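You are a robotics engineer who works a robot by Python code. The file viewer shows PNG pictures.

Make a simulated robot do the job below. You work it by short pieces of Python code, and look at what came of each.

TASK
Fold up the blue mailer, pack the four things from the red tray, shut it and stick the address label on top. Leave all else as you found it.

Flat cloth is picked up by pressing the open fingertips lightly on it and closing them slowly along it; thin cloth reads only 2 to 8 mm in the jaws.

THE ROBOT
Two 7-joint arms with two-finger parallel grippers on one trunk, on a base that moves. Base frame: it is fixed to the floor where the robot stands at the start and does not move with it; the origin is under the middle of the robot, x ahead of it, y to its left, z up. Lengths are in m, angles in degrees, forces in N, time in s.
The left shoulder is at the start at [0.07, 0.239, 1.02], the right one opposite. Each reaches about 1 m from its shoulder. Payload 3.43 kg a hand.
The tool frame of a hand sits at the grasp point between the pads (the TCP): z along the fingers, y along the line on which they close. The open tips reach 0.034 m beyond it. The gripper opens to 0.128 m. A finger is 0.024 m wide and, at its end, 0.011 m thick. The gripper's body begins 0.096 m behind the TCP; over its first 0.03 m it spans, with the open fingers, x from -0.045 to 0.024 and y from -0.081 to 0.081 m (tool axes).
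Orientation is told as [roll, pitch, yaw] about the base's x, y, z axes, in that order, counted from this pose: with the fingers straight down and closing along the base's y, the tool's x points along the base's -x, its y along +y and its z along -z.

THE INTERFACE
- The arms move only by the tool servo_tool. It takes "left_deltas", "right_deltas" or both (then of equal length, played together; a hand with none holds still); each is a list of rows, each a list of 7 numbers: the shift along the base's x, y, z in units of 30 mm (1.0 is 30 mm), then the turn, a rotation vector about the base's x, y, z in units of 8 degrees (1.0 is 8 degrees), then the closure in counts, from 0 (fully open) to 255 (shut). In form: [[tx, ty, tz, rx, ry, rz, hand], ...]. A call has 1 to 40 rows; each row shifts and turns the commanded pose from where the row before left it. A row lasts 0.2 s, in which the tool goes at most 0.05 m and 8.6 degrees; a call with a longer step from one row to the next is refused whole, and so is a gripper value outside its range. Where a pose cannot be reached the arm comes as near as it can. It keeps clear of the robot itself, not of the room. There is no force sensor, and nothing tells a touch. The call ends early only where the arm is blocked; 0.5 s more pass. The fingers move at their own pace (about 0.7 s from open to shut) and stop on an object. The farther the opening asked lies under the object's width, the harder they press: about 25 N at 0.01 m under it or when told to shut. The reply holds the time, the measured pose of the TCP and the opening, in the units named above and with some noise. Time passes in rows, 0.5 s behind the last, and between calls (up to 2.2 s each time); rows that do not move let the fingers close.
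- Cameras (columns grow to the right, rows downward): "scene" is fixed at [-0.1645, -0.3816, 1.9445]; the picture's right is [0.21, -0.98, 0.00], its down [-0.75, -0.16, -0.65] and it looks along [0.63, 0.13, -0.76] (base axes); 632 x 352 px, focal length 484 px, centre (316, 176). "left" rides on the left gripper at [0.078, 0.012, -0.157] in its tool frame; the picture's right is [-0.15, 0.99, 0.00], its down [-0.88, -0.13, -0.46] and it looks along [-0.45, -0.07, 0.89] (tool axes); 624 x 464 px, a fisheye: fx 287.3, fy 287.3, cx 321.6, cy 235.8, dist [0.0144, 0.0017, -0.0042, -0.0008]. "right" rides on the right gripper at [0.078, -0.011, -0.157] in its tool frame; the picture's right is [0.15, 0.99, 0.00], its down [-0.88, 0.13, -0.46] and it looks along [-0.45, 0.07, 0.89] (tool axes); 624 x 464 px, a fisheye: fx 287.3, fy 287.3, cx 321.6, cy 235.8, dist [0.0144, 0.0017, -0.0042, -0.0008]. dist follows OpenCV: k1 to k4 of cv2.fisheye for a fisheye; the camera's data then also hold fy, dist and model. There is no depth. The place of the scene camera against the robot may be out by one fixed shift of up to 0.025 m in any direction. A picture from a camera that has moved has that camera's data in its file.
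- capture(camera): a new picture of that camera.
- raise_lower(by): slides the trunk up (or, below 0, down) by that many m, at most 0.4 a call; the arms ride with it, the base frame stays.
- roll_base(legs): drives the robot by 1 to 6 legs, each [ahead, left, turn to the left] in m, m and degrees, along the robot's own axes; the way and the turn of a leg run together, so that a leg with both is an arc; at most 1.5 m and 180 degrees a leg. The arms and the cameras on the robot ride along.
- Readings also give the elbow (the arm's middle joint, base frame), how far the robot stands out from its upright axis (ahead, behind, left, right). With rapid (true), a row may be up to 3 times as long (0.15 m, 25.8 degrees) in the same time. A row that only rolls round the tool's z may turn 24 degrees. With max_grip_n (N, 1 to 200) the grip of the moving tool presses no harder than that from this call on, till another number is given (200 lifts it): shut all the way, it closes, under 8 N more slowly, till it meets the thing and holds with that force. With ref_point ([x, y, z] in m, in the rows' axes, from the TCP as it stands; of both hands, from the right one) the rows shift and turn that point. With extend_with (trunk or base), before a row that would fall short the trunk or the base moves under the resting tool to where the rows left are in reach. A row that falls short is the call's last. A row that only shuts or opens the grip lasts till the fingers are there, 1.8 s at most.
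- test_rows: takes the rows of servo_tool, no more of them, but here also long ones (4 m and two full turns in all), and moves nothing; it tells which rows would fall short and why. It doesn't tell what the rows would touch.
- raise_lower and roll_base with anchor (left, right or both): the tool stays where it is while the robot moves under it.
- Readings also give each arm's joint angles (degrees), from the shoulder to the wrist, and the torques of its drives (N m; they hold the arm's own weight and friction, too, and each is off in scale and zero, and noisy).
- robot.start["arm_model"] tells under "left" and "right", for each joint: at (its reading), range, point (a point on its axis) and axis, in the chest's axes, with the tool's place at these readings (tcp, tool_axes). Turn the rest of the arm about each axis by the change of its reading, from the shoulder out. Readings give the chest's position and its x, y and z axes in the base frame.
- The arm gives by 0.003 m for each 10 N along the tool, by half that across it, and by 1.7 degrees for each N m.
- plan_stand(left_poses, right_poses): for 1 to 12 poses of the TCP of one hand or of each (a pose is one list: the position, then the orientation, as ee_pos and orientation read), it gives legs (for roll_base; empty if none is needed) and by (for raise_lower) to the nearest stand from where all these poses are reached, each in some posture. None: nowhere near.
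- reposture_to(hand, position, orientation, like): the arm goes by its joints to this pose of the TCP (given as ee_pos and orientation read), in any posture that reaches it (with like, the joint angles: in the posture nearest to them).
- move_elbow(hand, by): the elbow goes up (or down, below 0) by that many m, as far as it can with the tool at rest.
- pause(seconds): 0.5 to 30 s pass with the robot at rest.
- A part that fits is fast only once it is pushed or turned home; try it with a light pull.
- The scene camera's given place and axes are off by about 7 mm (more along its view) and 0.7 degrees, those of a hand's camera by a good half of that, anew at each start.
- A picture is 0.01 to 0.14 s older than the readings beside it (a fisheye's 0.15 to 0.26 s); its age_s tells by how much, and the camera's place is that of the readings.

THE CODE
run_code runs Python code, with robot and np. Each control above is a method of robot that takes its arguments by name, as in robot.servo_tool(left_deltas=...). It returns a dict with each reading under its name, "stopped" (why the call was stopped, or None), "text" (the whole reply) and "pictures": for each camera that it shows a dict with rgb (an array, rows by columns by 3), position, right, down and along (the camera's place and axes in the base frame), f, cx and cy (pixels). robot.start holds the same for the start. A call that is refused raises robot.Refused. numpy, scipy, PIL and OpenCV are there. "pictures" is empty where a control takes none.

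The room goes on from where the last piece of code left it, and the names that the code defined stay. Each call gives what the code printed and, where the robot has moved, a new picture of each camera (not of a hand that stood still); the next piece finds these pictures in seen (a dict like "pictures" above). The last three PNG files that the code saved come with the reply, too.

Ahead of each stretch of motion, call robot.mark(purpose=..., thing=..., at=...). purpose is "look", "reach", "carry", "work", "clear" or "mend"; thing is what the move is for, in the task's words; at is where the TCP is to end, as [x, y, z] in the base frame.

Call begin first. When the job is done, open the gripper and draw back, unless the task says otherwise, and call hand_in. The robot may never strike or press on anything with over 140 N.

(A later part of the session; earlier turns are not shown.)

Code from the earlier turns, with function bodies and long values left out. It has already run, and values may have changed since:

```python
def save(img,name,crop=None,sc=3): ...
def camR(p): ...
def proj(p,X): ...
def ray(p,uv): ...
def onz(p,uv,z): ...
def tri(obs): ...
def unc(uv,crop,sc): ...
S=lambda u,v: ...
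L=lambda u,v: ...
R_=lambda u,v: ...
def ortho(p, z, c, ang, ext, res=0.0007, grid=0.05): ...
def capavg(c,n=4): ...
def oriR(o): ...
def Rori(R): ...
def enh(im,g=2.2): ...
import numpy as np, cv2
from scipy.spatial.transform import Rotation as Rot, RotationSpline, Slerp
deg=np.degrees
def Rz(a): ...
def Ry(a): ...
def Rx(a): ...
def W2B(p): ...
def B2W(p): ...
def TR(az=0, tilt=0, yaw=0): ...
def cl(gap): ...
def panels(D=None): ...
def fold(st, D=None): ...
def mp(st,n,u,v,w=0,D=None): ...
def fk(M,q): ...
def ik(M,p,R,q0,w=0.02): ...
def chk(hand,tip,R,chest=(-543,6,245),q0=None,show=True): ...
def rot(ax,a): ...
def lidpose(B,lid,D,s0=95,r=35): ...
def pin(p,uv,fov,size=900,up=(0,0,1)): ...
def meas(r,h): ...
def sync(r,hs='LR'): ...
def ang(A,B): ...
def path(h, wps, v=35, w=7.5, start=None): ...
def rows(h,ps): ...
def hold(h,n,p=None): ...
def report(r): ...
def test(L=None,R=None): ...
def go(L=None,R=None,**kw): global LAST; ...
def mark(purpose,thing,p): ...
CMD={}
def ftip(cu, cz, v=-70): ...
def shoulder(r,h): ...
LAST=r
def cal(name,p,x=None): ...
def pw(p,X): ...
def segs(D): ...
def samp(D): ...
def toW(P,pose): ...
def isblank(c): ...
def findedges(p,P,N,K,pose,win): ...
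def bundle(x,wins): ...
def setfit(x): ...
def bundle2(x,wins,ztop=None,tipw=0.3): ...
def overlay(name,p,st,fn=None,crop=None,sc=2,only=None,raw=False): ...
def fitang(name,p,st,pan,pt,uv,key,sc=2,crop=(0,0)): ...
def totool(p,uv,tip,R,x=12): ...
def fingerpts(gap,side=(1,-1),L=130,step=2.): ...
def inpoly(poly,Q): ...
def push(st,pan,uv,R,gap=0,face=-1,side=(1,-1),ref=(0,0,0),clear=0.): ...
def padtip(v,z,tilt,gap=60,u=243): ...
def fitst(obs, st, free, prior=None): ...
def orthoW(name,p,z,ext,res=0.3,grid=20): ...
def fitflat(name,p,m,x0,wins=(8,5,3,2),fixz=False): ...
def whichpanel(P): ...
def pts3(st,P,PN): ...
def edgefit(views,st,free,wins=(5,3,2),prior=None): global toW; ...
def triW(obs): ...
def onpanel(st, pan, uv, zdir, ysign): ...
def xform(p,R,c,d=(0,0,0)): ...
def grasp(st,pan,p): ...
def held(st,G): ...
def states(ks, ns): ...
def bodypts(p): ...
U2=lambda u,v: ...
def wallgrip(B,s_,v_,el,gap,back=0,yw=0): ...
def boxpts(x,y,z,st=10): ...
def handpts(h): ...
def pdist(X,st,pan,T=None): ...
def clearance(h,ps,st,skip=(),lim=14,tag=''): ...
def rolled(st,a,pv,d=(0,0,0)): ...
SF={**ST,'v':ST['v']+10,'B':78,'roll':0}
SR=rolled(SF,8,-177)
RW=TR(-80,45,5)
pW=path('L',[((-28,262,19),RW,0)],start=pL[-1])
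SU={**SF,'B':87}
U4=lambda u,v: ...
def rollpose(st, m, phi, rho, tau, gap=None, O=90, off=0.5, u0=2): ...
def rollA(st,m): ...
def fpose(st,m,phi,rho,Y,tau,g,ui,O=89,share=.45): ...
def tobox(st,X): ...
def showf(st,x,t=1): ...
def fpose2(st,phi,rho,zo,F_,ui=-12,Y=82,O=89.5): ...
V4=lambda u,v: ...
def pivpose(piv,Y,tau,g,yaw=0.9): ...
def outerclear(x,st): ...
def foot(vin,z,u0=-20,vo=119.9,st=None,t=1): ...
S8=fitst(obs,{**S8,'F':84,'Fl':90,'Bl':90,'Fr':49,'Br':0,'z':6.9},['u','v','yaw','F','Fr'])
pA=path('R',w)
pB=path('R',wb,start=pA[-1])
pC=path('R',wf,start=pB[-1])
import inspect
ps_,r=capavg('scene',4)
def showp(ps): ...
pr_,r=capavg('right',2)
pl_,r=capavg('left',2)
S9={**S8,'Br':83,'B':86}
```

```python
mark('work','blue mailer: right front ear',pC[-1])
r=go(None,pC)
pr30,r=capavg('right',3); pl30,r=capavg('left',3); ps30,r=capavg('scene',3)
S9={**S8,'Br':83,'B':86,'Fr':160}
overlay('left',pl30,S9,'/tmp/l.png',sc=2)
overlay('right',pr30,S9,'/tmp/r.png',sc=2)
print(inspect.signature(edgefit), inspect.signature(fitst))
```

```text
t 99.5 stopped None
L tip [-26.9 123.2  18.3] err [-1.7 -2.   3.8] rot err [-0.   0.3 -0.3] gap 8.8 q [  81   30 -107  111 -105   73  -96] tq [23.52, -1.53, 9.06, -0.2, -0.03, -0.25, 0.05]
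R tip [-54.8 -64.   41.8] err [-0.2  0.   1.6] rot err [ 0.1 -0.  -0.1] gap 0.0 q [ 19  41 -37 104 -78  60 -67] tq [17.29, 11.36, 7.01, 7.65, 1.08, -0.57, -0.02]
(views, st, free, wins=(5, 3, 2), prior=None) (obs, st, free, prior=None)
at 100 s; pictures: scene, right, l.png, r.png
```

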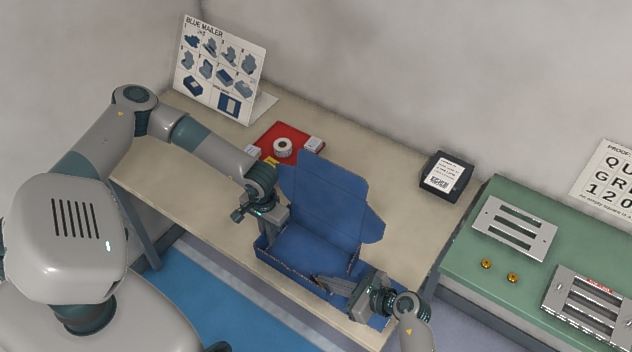

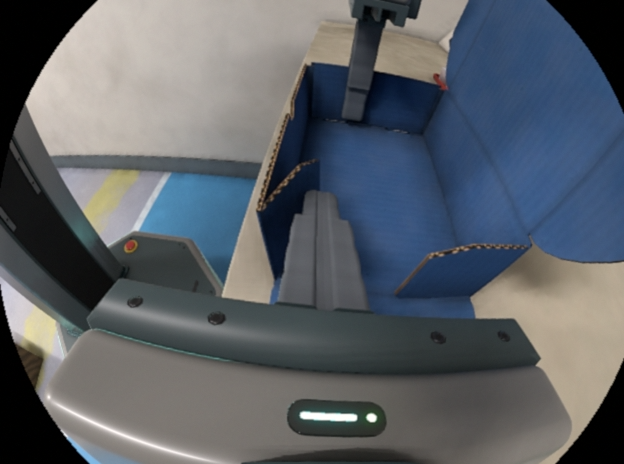

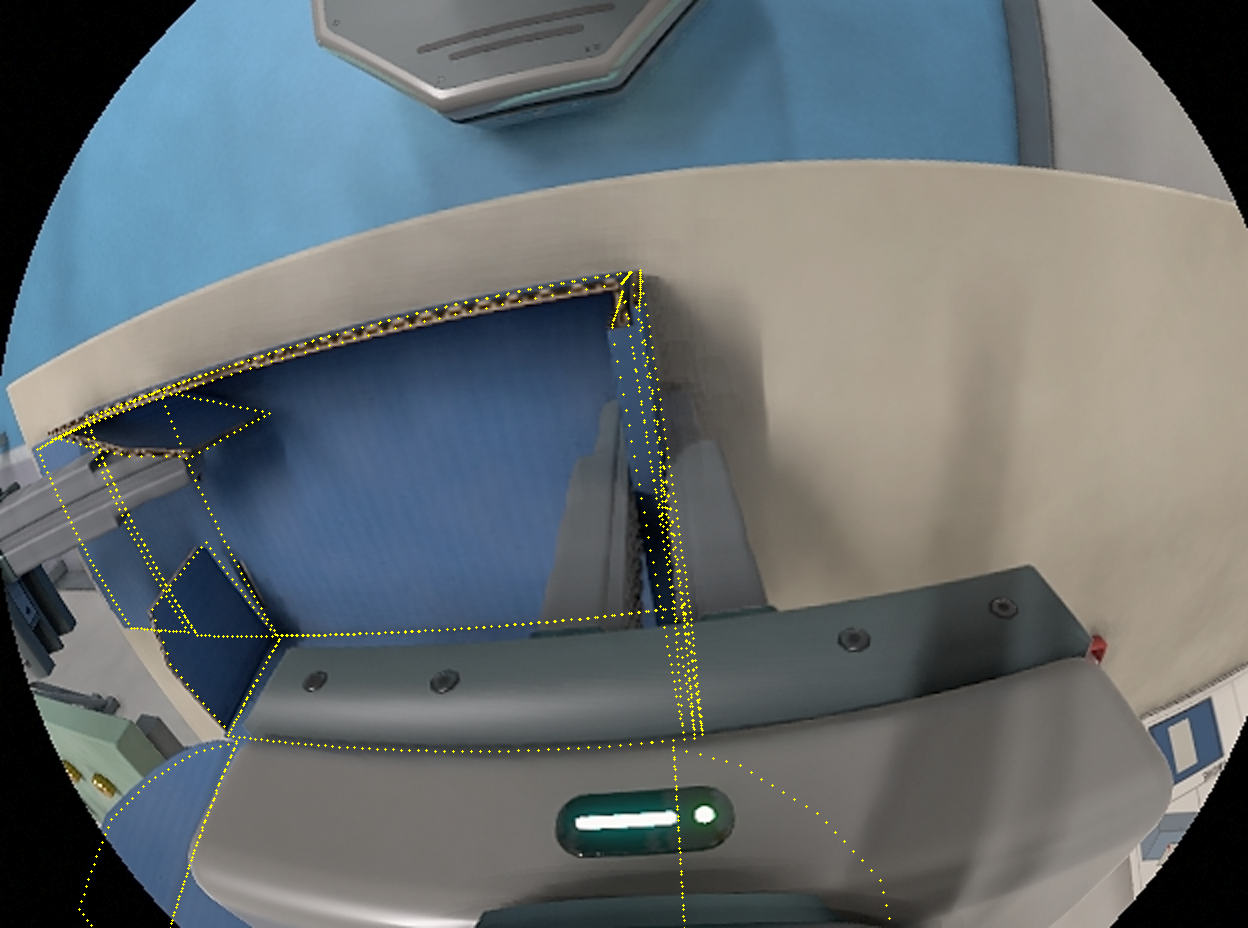

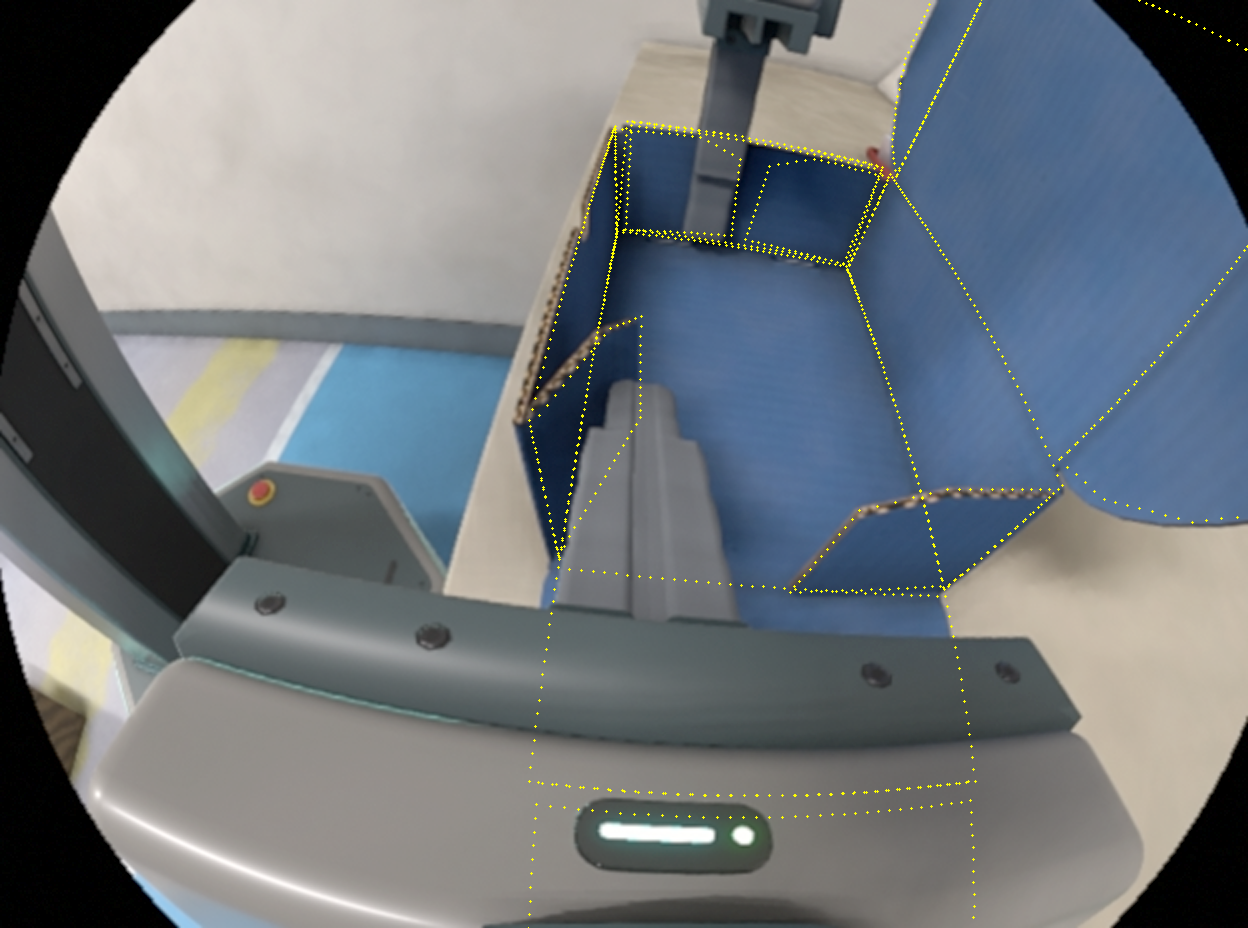

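```python
showp(pW); print(np.round(RW,2)); print(SF); print(SR); print(SU if not isinstance(SU,list) else [ (round(s['roll'],1),round(s.get('Ol',0))) for s in SU])
for n in ['pL','pR','pD','pF']:
    try:
        print(n,len(globals()[n])); showp(globals()[n])
    except Exception as e: print(n,e)
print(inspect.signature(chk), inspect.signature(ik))
```

```text
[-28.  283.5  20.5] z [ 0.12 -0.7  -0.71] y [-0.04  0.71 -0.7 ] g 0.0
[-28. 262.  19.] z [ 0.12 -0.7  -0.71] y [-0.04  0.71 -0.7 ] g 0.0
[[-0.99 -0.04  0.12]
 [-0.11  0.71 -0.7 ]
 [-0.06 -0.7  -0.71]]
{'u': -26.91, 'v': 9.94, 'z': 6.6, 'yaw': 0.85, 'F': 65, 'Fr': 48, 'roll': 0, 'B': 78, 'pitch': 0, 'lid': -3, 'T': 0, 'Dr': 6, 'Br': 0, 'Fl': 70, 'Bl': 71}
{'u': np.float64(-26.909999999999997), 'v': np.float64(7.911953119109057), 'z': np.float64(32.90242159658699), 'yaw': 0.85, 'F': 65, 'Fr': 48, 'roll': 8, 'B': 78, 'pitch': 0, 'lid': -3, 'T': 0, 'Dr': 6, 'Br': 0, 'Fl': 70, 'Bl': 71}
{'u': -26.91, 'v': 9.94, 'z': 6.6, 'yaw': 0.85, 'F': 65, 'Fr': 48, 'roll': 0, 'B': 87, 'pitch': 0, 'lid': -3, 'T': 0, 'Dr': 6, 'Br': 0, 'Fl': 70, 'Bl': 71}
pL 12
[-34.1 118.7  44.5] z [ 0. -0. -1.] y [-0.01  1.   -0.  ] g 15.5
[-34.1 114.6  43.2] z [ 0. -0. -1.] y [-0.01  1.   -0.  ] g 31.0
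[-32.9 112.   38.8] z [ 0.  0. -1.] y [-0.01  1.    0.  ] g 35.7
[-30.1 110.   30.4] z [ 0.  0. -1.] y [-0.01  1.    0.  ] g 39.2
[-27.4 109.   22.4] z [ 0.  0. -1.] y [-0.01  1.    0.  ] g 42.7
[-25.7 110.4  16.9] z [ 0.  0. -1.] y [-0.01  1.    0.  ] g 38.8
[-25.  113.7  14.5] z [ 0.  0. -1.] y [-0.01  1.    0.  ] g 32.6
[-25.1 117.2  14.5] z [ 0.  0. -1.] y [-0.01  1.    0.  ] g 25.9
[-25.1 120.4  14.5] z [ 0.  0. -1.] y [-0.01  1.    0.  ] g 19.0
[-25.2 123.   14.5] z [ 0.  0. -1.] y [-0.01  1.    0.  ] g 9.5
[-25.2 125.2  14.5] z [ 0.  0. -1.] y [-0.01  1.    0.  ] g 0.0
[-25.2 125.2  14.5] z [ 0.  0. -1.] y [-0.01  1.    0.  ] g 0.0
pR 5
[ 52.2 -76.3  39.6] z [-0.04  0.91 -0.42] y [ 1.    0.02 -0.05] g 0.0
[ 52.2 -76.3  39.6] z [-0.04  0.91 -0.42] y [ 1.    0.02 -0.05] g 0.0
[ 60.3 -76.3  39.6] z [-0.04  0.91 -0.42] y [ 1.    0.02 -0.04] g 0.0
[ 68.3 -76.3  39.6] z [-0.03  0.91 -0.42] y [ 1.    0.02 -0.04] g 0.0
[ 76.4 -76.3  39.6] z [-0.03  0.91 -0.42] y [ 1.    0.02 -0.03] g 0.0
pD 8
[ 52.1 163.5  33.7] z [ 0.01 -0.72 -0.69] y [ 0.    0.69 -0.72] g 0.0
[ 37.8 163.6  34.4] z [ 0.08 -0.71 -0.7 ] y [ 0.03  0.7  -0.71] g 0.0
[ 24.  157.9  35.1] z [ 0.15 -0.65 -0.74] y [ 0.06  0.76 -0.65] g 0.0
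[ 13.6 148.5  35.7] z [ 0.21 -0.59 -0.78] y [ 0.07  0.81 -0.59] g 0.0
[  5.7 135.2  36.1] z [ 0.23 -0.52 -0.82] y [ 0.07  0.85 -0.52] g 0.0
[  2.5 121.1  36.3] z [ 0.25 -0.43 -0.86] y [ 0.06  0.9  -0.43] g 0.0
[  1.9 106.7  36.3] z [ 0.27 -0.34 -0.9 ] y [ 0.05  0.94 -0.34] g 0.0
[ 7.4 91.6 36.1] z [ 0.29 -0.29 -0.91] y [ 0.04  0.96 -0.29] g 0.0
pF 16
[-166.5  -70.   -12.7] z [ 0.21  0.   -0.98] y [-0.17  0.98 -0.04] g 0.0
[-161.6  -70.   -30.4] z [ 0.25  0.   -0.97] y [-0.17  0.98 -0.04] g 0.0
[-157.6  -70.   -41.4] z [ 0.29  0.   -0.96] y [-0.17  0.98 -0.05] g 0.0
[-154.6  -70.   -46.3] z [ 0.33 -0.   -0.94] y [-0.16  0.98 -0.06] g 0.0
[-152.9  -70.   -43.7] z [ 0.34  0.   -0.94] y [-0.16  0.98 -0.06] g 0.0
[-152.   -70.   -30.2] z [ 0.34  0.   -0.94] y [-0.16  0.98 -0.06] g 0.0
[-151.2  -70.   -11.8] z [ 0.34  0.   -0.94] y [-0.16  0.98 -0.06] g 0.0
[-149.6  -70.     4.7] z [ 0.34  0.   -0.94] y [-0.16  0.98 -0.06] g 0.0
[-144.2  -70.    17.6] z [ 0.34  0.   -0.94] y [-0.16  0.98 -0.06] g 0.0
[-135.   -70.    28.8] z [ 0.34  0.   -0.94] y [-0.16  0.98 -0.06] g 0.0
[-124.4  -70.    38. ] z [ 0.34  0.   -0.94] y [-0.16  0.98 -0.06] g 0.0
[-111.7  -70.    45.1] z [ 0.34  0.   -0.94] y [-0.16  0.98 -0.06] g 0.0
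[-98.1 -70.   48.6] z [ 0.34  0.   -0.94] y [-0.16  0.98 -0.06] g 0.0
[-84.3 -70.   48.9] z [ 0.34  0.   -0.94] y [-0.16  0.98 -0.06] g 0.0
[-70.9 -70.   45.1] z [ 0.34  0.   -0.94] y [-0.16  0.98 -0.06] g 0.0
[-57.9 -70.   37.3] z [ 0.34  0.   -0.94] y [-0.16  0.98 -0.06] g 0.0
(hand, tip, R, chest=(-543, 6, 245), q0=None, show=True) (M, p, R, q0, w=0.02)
at 100 s; pictures: none, as the robot has not moved
```

```python
S9={**S8,'Br':83,'B':86,'Fr':83,'F':84}
def wingpush(st,r,R,u0=2,gap=0):
    Rp,tp=fold(st)[1]['Or']; uv=(u0,-(118.3+r)); F=fingerpts(gap)@R.T@Rp+[uv[0],uv[1],0]
    m=(F[:,1]<-118.3)&(F[:,1]>-273)
    return Rp@np.array([uv[0],uv[1],-1-F[m,2].max()])+tp
Rc=CMD['R'][1]
RW2=TR(80,46,0)
print(np.round(RW2,2)); print('angle',deg(Rot.from_matrix(RW2@Rc.T).magnitude()))
sl=Slerp([0,1],Rot.from_matrix([Rc,RW2]))
Ri=lambda f: sl(f).as_matrix()
pOut=path('R',[((-42,-76,41),Rc,0,1),((-31,-100,42),Ri(.02),0,1),((-29,-135,45),Ri(.12),0,1.3),((-22,-205,52),Ri(.5),0,3),((-8,-275,46),Ri(.9),0,3),((-2,-284,24),RW2,0,1.5)],w=12)
showp(pOut)
test(None,pOut)
clearance('R',pOut,S9,skip=('Fr',))
for tau in (46,33,37,28,17):
    print(tau); chk('R',np.array([0,-120,70.]),TR(90,tau,0))
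```

```text
[[-0.99 -0.05  0.12]
 [ 0.05  0.7   0.71]
 [-0.12  0.71 -0.69]]
angle 96.71270754513554
[-42.2 -75.8  41. ] z [-0.03  0.91 -0.42] y [ 1.    0.02 -0.03] g 0.0
[-31.1 -99.2  42. ] z [-0.03  0.9  -0.43] y [1.   0.03 0.  ] g 0.0
[ -29.5 -126.6   44.2] z [-0.04  0.89 -0.46] y [0.99 0.1  0.1 ] g 0.0
[ -28.  -147.6   46.3] z [-0.05  0.87 -0.49] y [0.96 0.17 0.21] g 0.0
[ -26.6 -164.3   48.4] z [-0.05  0.86 -0.52] y [0.91 0.25 0.32] g 0.0
[ -25.2 -179.1   50.3] z [-0.04  0.84 -0.55] y [0.85 0.32 0.42] g 0.0
[ -23.5 -193.2   51.6] z [-0.04  0.82 -0.57] y [0.77 0.39 0.51] g 0.0
[ -21.6 -208.2   52. ] z [-0.02  0.8  -0.6 ] y [0.67 0.46 0.58] g 0.0
[ -19.1 -224.9   51.6] z [-0.    0.78 -0.63] y [0.56 0.52 0.65] g 0.0
[ -16.3 -242.1   50.8] z [ 0.02  0.76 -0.65] y [0.44 0.58 0.69] g 0.0
[ -13.1 -257.9   49.3] z [ 0.04  0.74 -0.67] y [0.31 0.62 0.72] g 0.0
[  -9.7 -270.6   47.2] z [ 0.07  0.73 -0.68] y [0.17 0.66 0.73] g 0.0
[  -6.1 -278.8   41.5] z [ 0.1   0.72 -0.69] y [0.05 0.69 0.72] g 0.0
[  -2. -284.   24.] z [ 0.12  0.71 -0.69] y [-0.05  0.7   0.71] g 0.0
14 rows: every row is in reach
 {'table': (10, 13)}
46
Traceback (most recent call last):
  File "code80", line 17, in <module>
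    print(tau); chk('R',np.array([0,-120,70.]),TR(90,tau,0))
                ~~~^^^^^^^^^^^^^^^^^^^^^^^^^^^^^^^^^^^^^^^^^
  File "code6", line 73, in chk
    q,e,m=ik(AM[hand],p,R,np.array(AM[hand]['at']) if q0 is None else q0)
             ~~^^^^^^
KeyError: 'R'
at 100 s; pictures: scene
```

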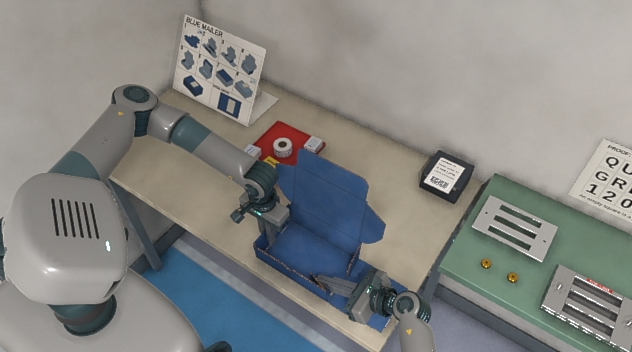

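```python
Lc=CMD['L']; L0r=[Lc[0].copy(),Lc[1].copy(),Lc[2]]
pv=mp(S9,'base',-25,119.7)[1]; print(pv)
def Lroll(a): return xform(L0r,Rx(a),(0,pv,5.4),(0,0,min(1.5,-a*0.5)))
pL1=hold('L',12)+path('L',[Lroll(-3.5)+(1.5,),Lroll(-7)+(1.5,)])
pR1=pOut+hold('R',len(pL1)-len(pOut),pOut[-1])
print(len(pL1),len(pR1)); test(pL1,pR1)
# raise
seq=[(-7,3,140,RW2),(-5.5,20,126,RW2),(-3.5,42,100,RW2),(-1.5,62,76,TR(83,44,0)),(0,78,62,TR(87,40,0)),(0,88,58,TR(90,36,0))]
wp=[((-2,-262,20),RW2,0,1)]
for a,O,r_,R_ in seq:
    s_={**rolled(S9,a,pv),'Or':O}; t_=wingpush(s_,r_,R_); wp.append((t_,R_,0,1.5)); print(a,O,r_,np.round(t_,1))
pUp=path('R',wp,start=pOut[-1])
ra=rollA(S9,'r')
showp([w[:3] for w in ra])
pRa=path('R',ra,start=pUp[-1])
print(len(pUp),len(pRa))
test(None,pOut+pUp+pRa)
```

```text
129.8392776154351
15 15
15 rows: every row is in reach
-7 3 140 [   2.2 -247.9   36.1]
-5.5 20 126 [   2.  -229.8   63.9]
-3.5 42 100 [   1.4 -188.5   81.7]
-1.5 62 76 [   0.9 -151.5   76.2]
0 78 62 [   0.6 -130.9   65.4]
0 88 58 [   0.4 -119.6   64.6]
[   0.4 -121.7  102.3] z [-0.01  0.54 -0.84] y [-0.01  0.84  0.54] g 0.0
[   0.5 -126.4   89.7] z [-0.01  0.6  -0.8 ] y [-0.01  0.8   0.6 ] g 70
[  0.1 -94.5  87.5] z [-0.01  0.59 -0.81] y [-0.01  0.81  0.59] g 48.4
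[ -0.  -87.9  78.7] z [-0.01  0.47 -0.88] y [-0.01  0.88  0.47] g 50.3
[ -0.1 -85.8  66.6] z [-0.    0.29 -0.96] y [-0.01  0.96  0.29] g 49.9
10 10
34 rows: every row is in reach
at 100 s; pictures: scene
```

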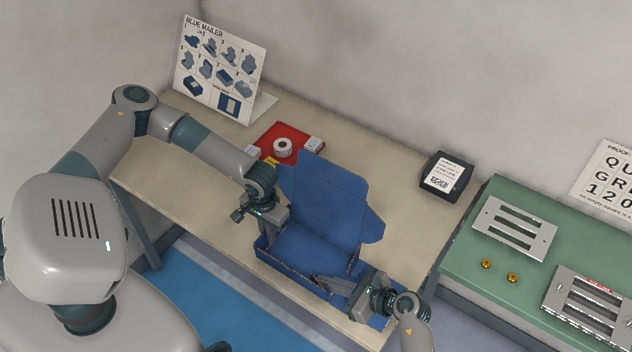

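```python
mark('reach','blue mailer: right side wall',pR1[-1])
r=go(pL1,pR1)
pr31,r=capavg('right',2); pl31,r=capavg('left',2); ps31,r=capavg('scene',2)
SR2=rolled(S9,-7,pv)
overlay('left',pl31,SR2,'/tmp/l.png',sc=2)
overlay('right',pr31,SR2,'/tmp/r.png',sc=2)
overlay('scene',ps31,SR2,'/tmp/s.png',crop=(220,140,470,352),sc=4)
```

```text
t 103.9 stopped None
L tip [-25.7 126.4  19.9] err [-0.5  0.1  3.4] rot err [ 0.2  0.  -0.1] gap 8.8 q [  80   35 -105  112 -105   67 -100] tq [23.71, 0.0, 9.49, 0.63, -0.27, -0.17, -0.14]
R tip [  -1.7 -284.2   25.3] err [ 0.3 -0.2  1.3] rot err [0.2 0.1 0.1] gap 0.0 q [  17   54  -24   98  -83   70 -166] tq [17.54, 20.98, 8.39, 6.35, 0.95, -0.65, 0.0]
at 104 s; pictures: scene, right, left, l.png, r.png, s.png
```

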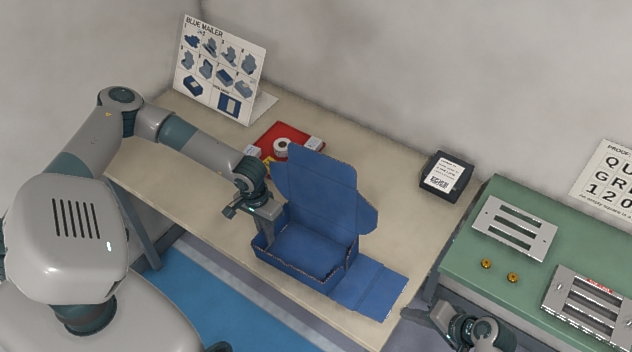

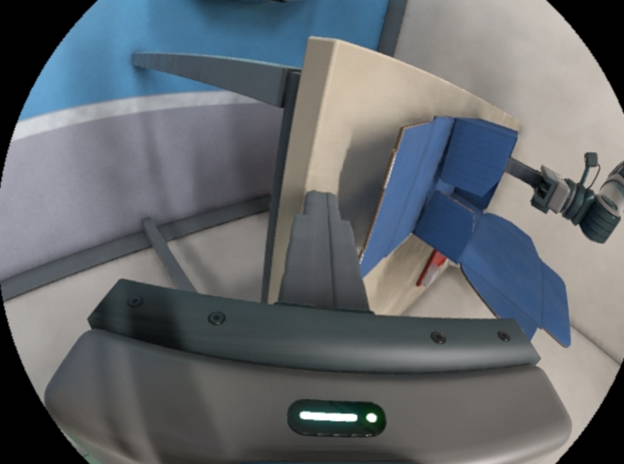

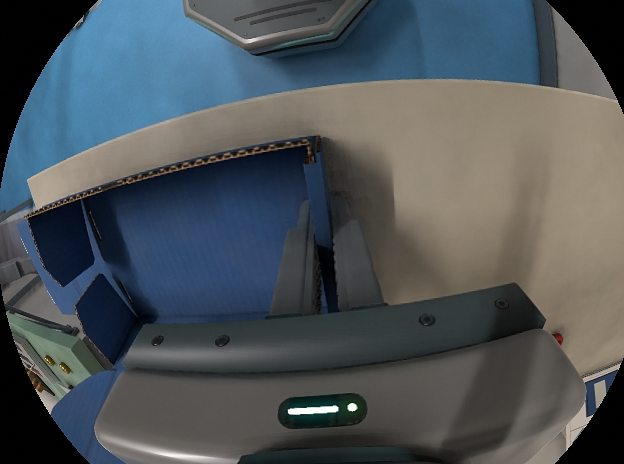

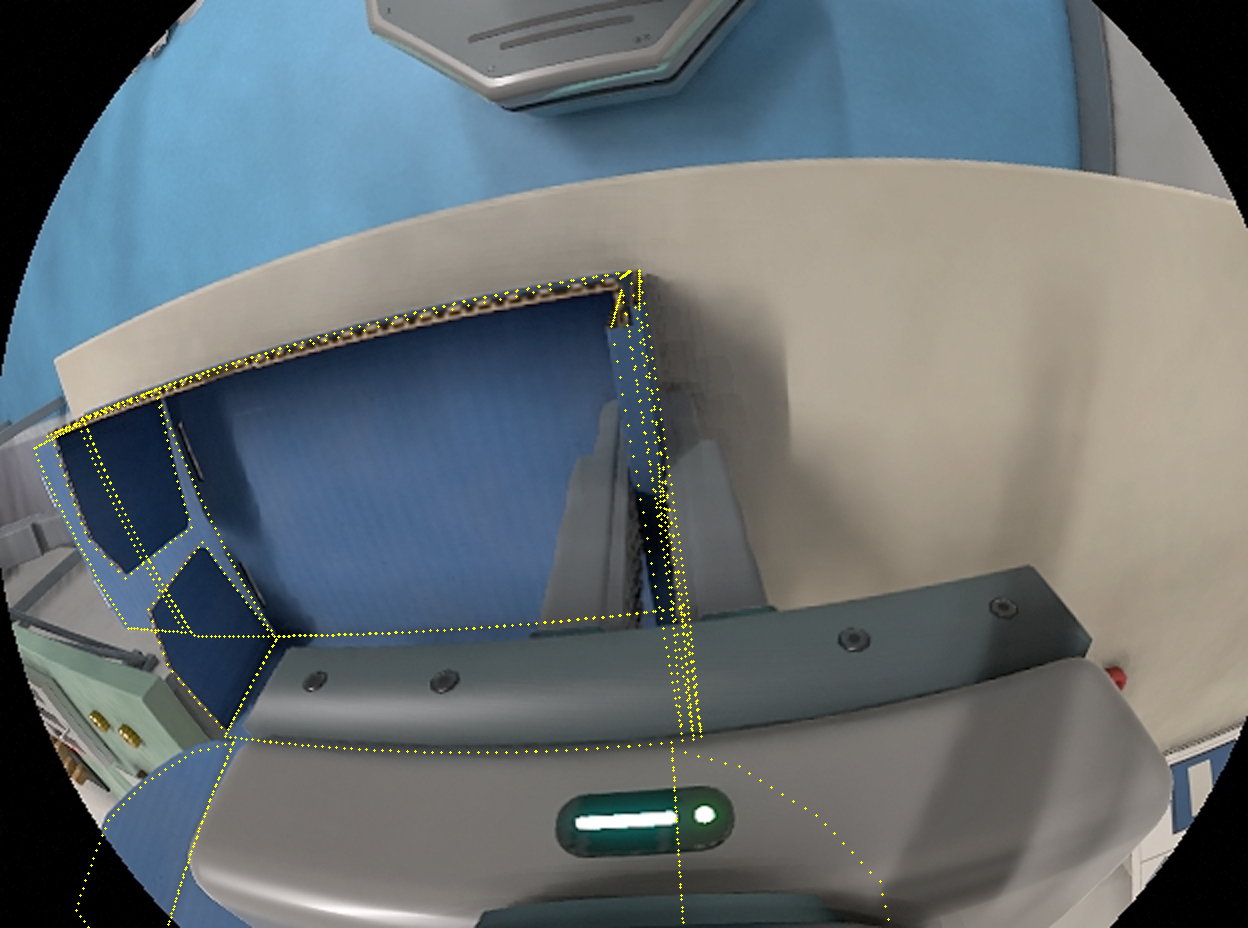

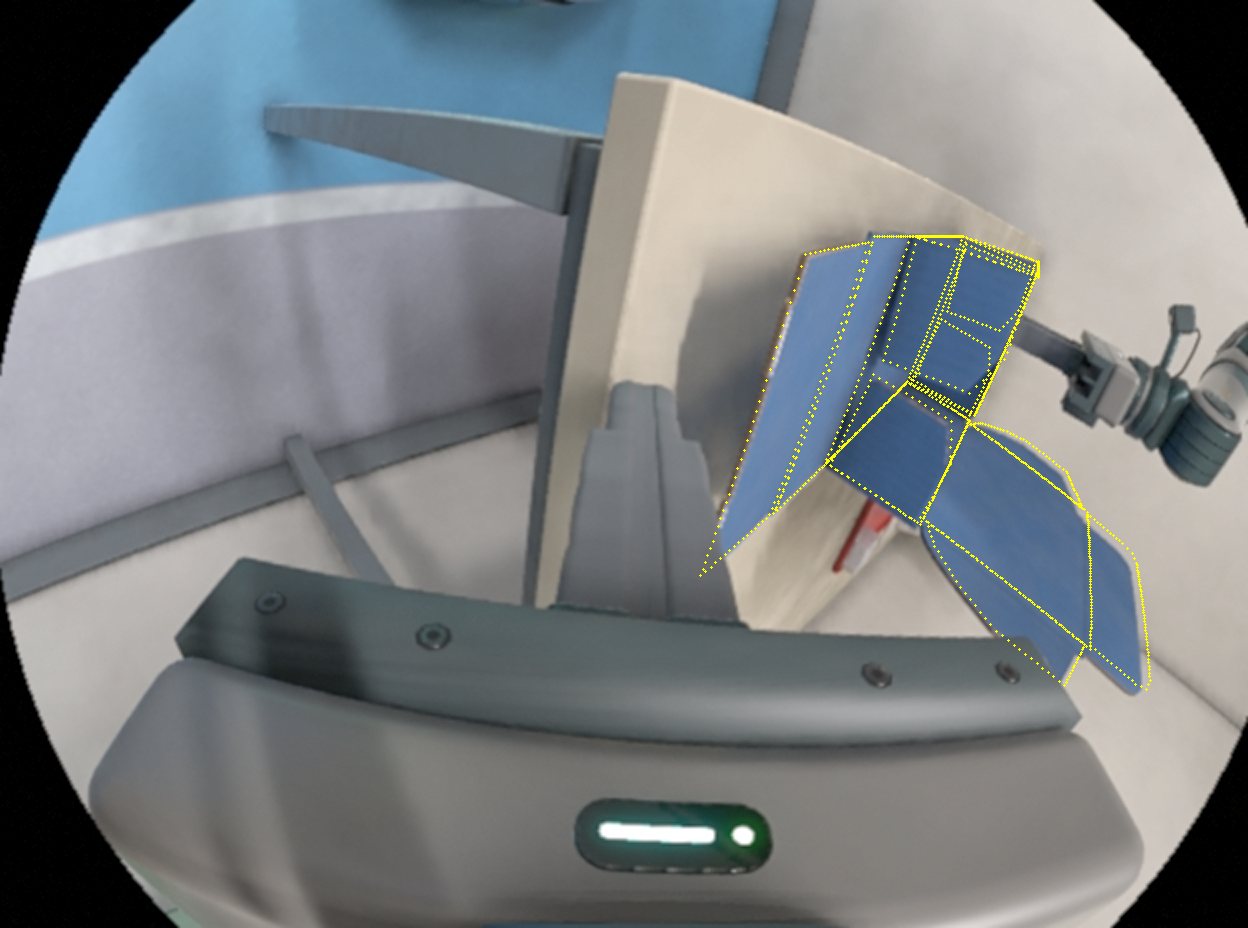

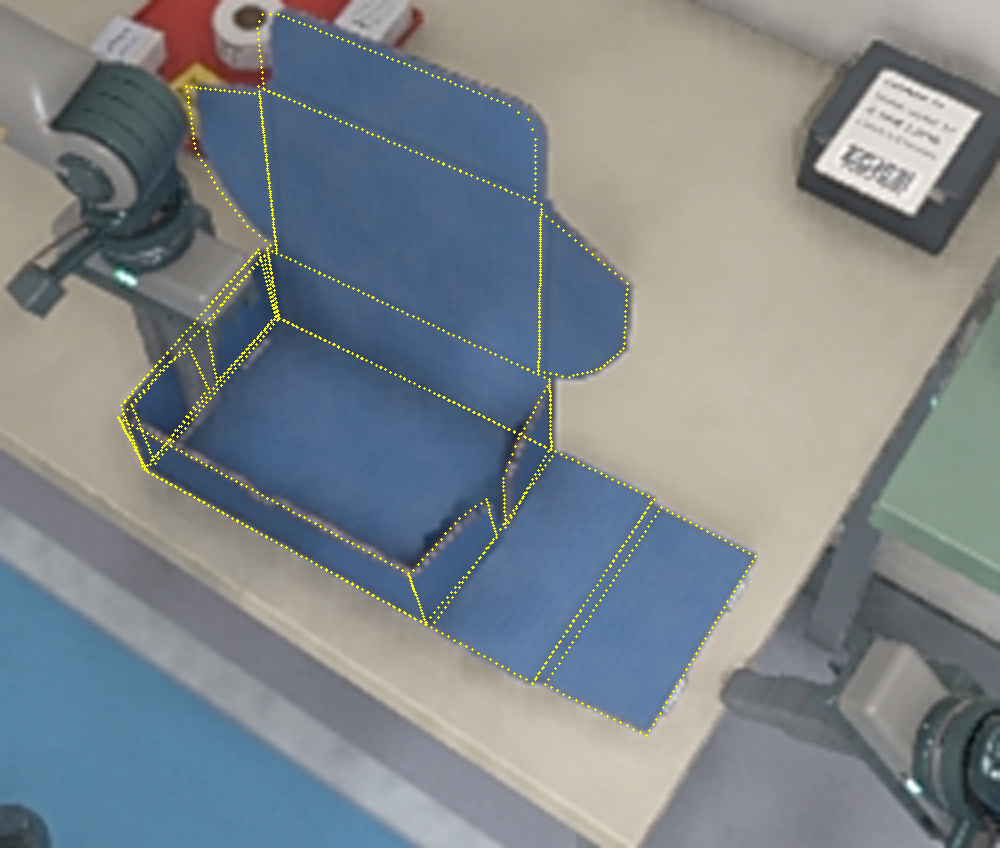

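```python
wp=[((-1,-264,23),RW2,0,1)]
wl=[Lroll(-7)+(1,)]
for a,O,r_,R_ in seq:
    s_={**rolled(S9,a,pv),'Or':O}; t_=wingpush(s_,r_,R_); n_=1 if O==3 else 1.6
    wp.append((t_,R_,0,n_)); wl.append(Lroll(a)+(n_,))
pUp=path('R',wp); pL2=path('L',wl)
print(len(pUp),len(pL2))
mark('work','blue mailer: right side wall',pUp[-1])
r=go(pL2,pUp)
pr32,r=capavg('right',3); pl32,r=capavg('left',3); ps32,r=capavg('scene',2)
S10={**S9,'Or':88,'Fr':89,'Br':89}
overlay('left',pl32,S10,'/tmp/l.png',sc=2)
overlay('right',pr32,S10,'/tmp/r.png',sc=2)
overlay('scene',ps32,S10,'/tmp/s.png',crop=(220,140,470,352),sc=4)
```

```text
10 10
t 106.4 stopped None
L tip [-27.2 126.   20.3] err [-2.   0.9  5.8] rot err [-0.1  0.3  0.3] gap 8.8 q [  81   31 -107  111 -105   73  -96] tq [23.26, -2.39, 9.69, 0.18, 0.22, -0.58, -0.23]
R tip [  -0.2 -119.8   66. ] err [-0.6 -0.2  1.4] rot err [ 0.2 -0.1  0.1] gap 0.0 q [  35   40  -39  109 -101   82 -133] tq [23.06, 8.99, 7.4, 7.66, 1.04, -0.99, -0.02]
at 106 s; pictures: scene, right, left, l.png, r.png, s.png
```

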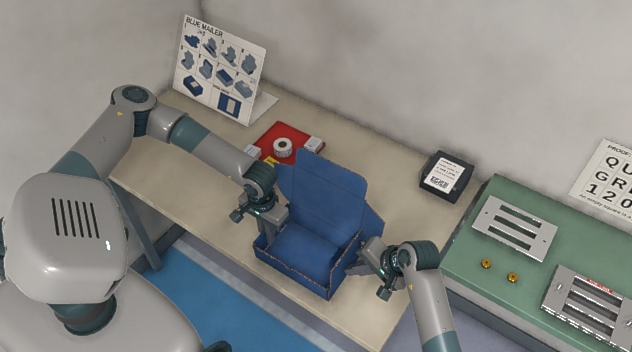

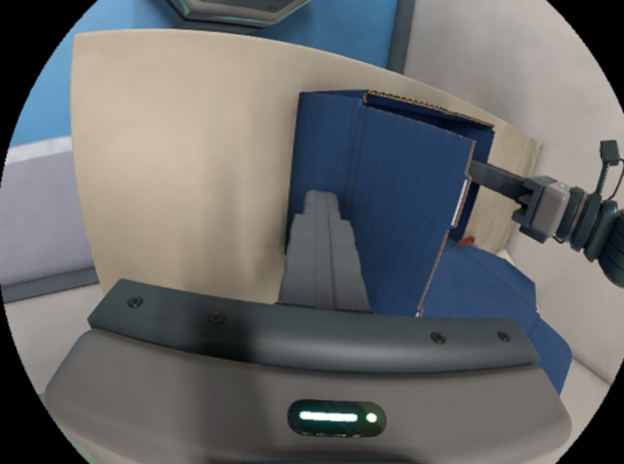

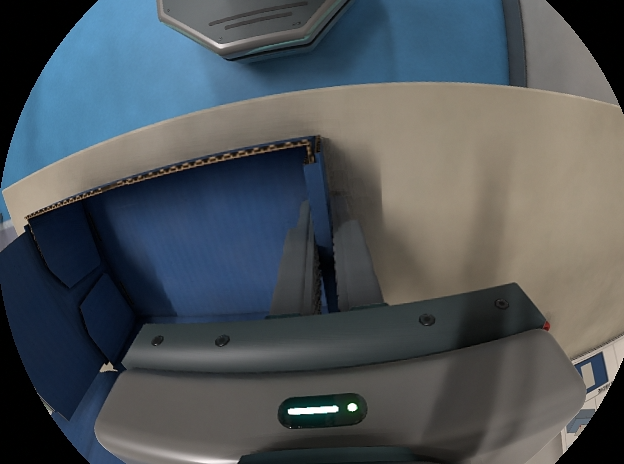

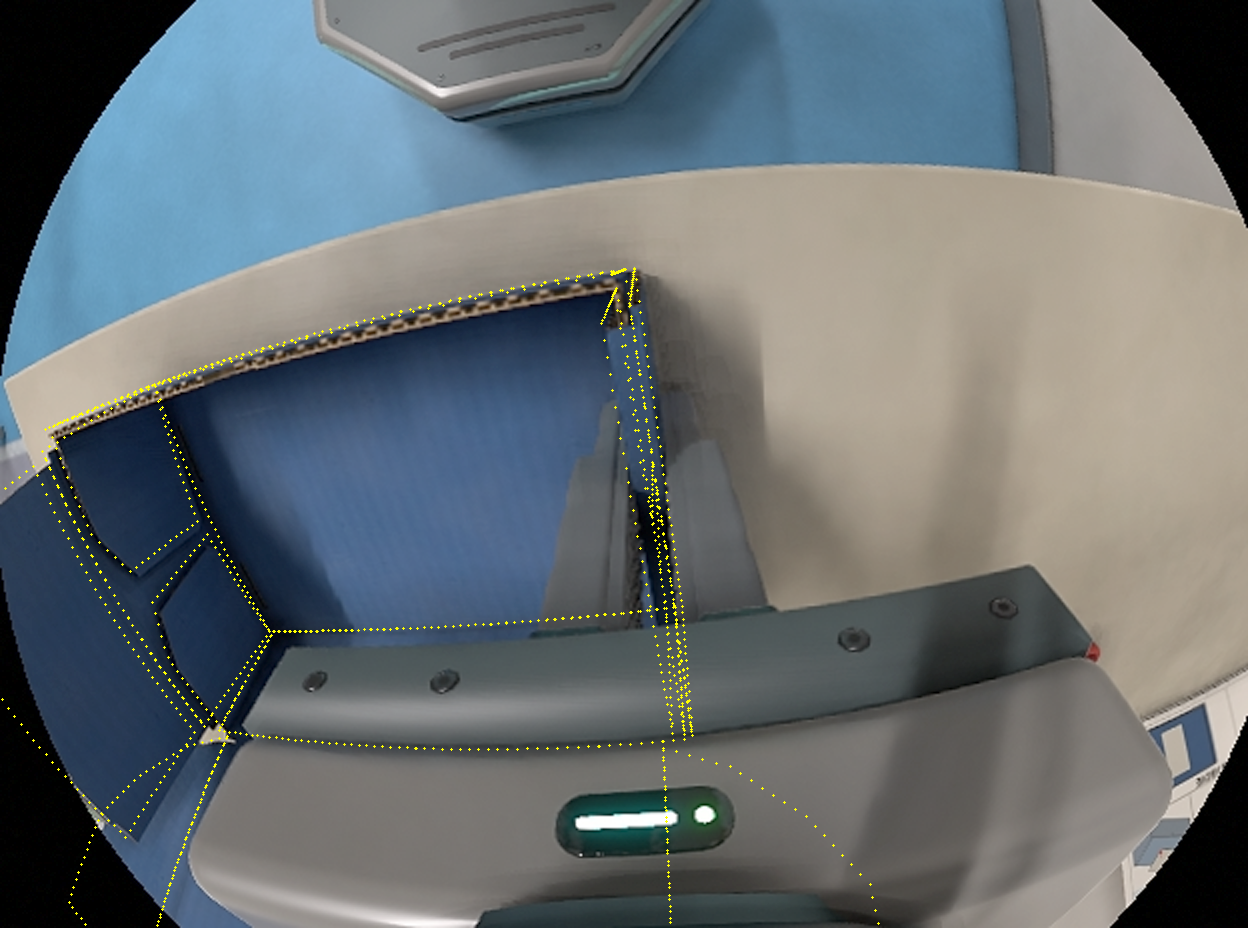

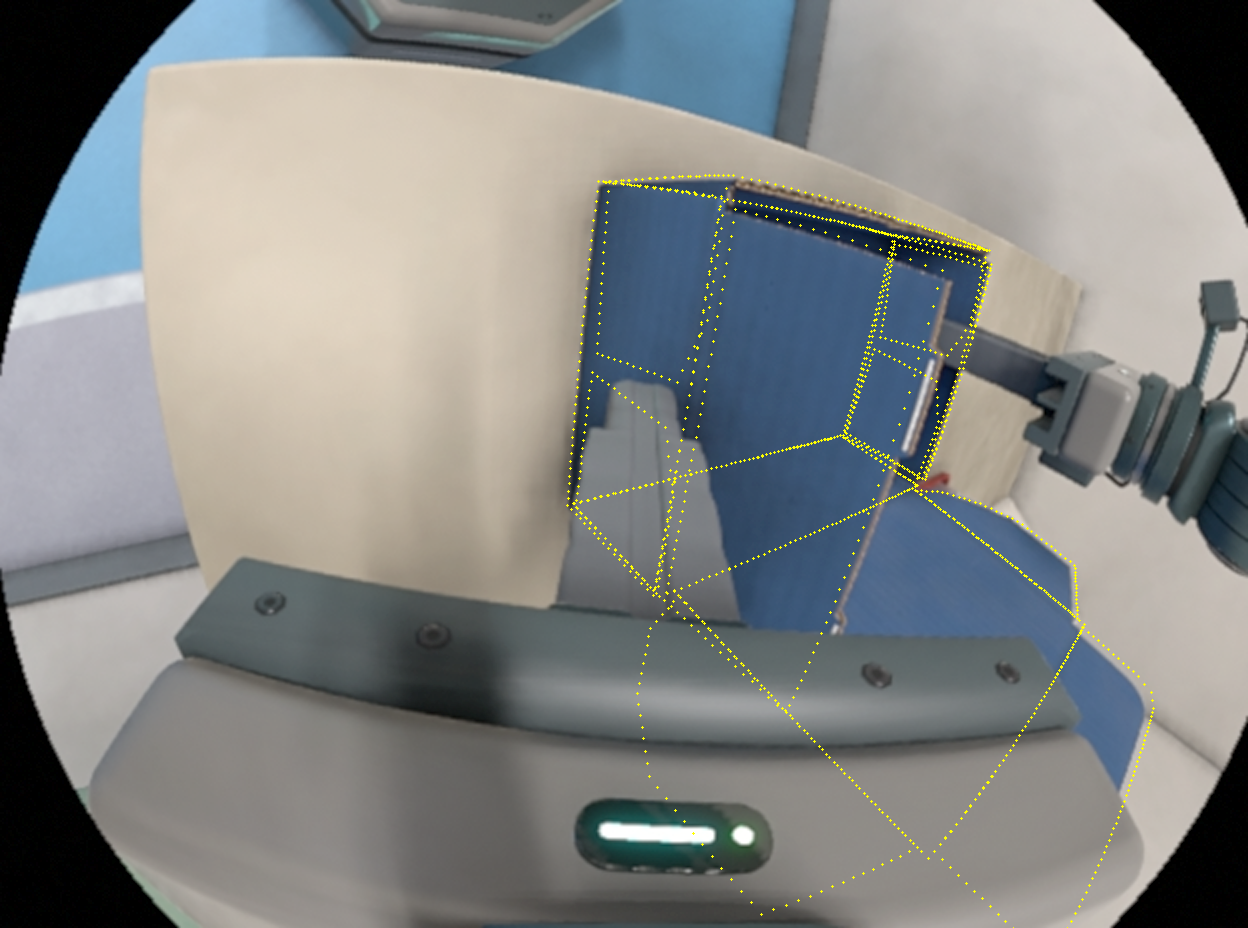

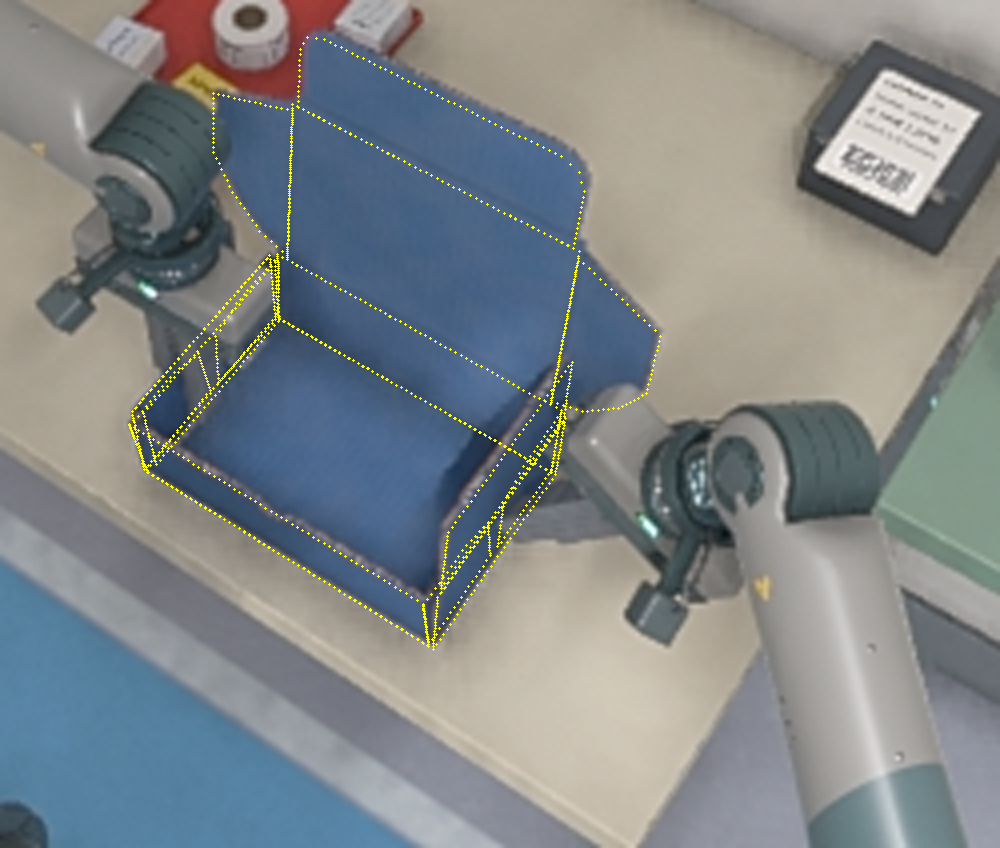

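```python
print(LAST['text'][:1500])
ra=rollA(S10,'r')
rb=[rollpose(S10,'r',130,50,7)+(2,),rollpose(S10,'r',146,58,0)+(1.6,)]
ft=[foot(81,19,u0=0,st=S10,t=-1)+(1.2,),foot(90,15,u0=0,st=S10,t=-1)+(1.2,),foot(100,15,u0=0,st=S10,t=-1)+(1.2,),foot(110,15,u0=0,st=S10,t=-1)+(1.2,)]
for w_ in ra+rb+ft:
    b=tobox(S10,w_[0]) if False else None
    print(np.round(w_[0],1),np.round(w_[1][:,2],2),round(w_[2],1), 'inner pad v',round((w_[0]+w_[1]@[0,w_[2]/2,0])[1]-10.5,1),'outer',round((w_[0]-w_[1]@[0,w_[2]/2,0])[1]-10.5,1))
pRa=path('R',ra+rb)
test(None,pRa+path('R',ft,start=pRa[-1]))
clearance('R',pRa+path('R',ft,start=pRa[-1]),{**S10,'Or':90,'Sr':90,'Ir':90},skip=('Or','Sr','Ir','Fr','Br','base'),lim=30)
```

```text
t: 106.4
left_ee_pos: [0.5211, -0.094, 0.8293]
left_orientation: [-0.1, 0.3, -22.2]
left_finger_gap: 0.0088
left_joint angles: [81.0, 30.6, -106.6, 111.1, -105.4, 73.3, -95.6]
left_joint torques: [23.26, -2.39, 9.69, 0.18, 0.22, -0.58, -0.23]
left_elbow: [0.5806, 0.2219, 1.1719]
right_ee_pos: [0.4405, -0.3489, 0.8684]
right_orientation: [36.2, -0.1, -23.2]
right_finger_gap: 0.0
right_joint angles: [35.0, 40.0, -39.2, 109.2, -101.2, 81.5, -132.8]
right_joint torques: [23.06, 8.99, 7.4, 7.66, 1.04, -0.99, -0.02]
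right_elbow: [0.0683, -0.5708, 0.9742]
left joints allow a turn about the tool's z of: [80.0, -290.0]
right joints allow a turn about the tool's z of: [310.0, -40.0]
trunk travel left (down, up): [-0.72, 0.22]
robot x, y, heading: [0.001, -0.0001, -22.9]
stands out: [0.596, 0.299, 0.505, 0.587]
chest position: [0.0034, -0.0024, 1.2408]
chest axes: [[0.922, -0.3873, -0.0036], [0.3873, 0.922, 0.0005], [0.0031, -0.0018, 1.0]]
[   0.4 -121.7  102.3] [-0.01  0.54 -0.84] 0.0 inner pad v -132.2 outer -132.2
[   0.5 -126.4   89.7] [-0.01  0.6  -0.8 ] 70 inner pad v -109.0 outer -164.9
[  0.1 -94.5  87.5] [-0.01  0.59 -0.81] 48.4 inner pad v -85.5 outer -124.6
[ -0.  -87.9  78.7] [-0.01  0.47 -0.88] 50.3 inner pad v -76.2 outer -120.6
[ -0.1 -85.8  66.6] [-0.    0.29 -0.96] 49.9 inner pad v -72.4 outer -120.1
[ -0.  -87.3  52.9] [-0.    0.12 -0.99] 44.9 inner pad v -75.6 outer -120.1
[ -0.  -89.5  38.7] [ 0.  0. -1.] 40.3 inner pad v -79.8 outer -120.1
[ -2.  -89.9  19. ] [ 0.  0. -1.] 38.9 inner pad v -81.0 outer -119.9
[ -1.9 -94.4  15. ] [ 0.  0. -1.] 29.9 inner pad v -90.0 outer -119.9
[ -1.9 -99.4  15. ] [ 0.  0. -1.] 19.9 inner pad v -100.0 outer -119.9
[  -1.8 -104.4   15. ] [ 0.  0. -1.] 9.9 inner pad v -110.0 outer -119.9
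19 rows: every row is in reach
 {'table': (10, 18)}
at 106 s; pictures: scene
```

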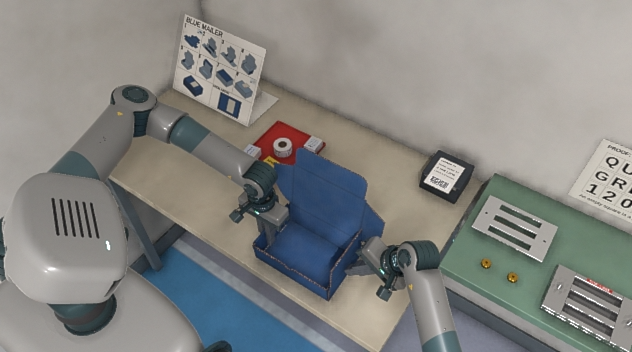

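```python
S10={**S10,'v':12.2,'u':-3.8}
ra=rollA(S10,'r')
pRa=path('R',ra)
mark('work','blue mailer: right side wall',pRa[-1])
r=go(None,pRa)
pr33,r=capavg('right',3); pl33,r=capavg('left',3)
S11={**S10,'Or':90,'Sr':54,'Ir':54,'Fr':90,'Br':90}
overlay('left',pl33,S11,'/tmp/l.png',crop=(0,140,240,464),sc=4,raw=True)
overlay('right',pr33,S11,'/tmp/r.png',sc=2)
overlay('left',pl33,S11,'/tmp/l2.png',crop=(0,140,240,464),sc=4)
```

```text
t 109.0 stopped None
L tip [-27.2 126.   20.2] err [-2.   0.8  5.7] rot err [-0.2  0.3  0.3] gap 8.8 q [  81   31 -107  111 -106   73  -96] tq [23.25, -1.83, 9.32, 0.5, 0.15, -0.69, -0.4]
R tip [ -1.  -83.6  69.9] err [-0.5  0.5  3.3] rot err [ 0.2 -0.1 -0.2] gap 50.4 q [  46   31  -51  112 -114   97 -117] tq [25.21, 4.0, 6.53, 5.58, 0.5, -0.61, -0.08]
at 109 s; pictures: scene, right, l.png, r.png, l2.png
```

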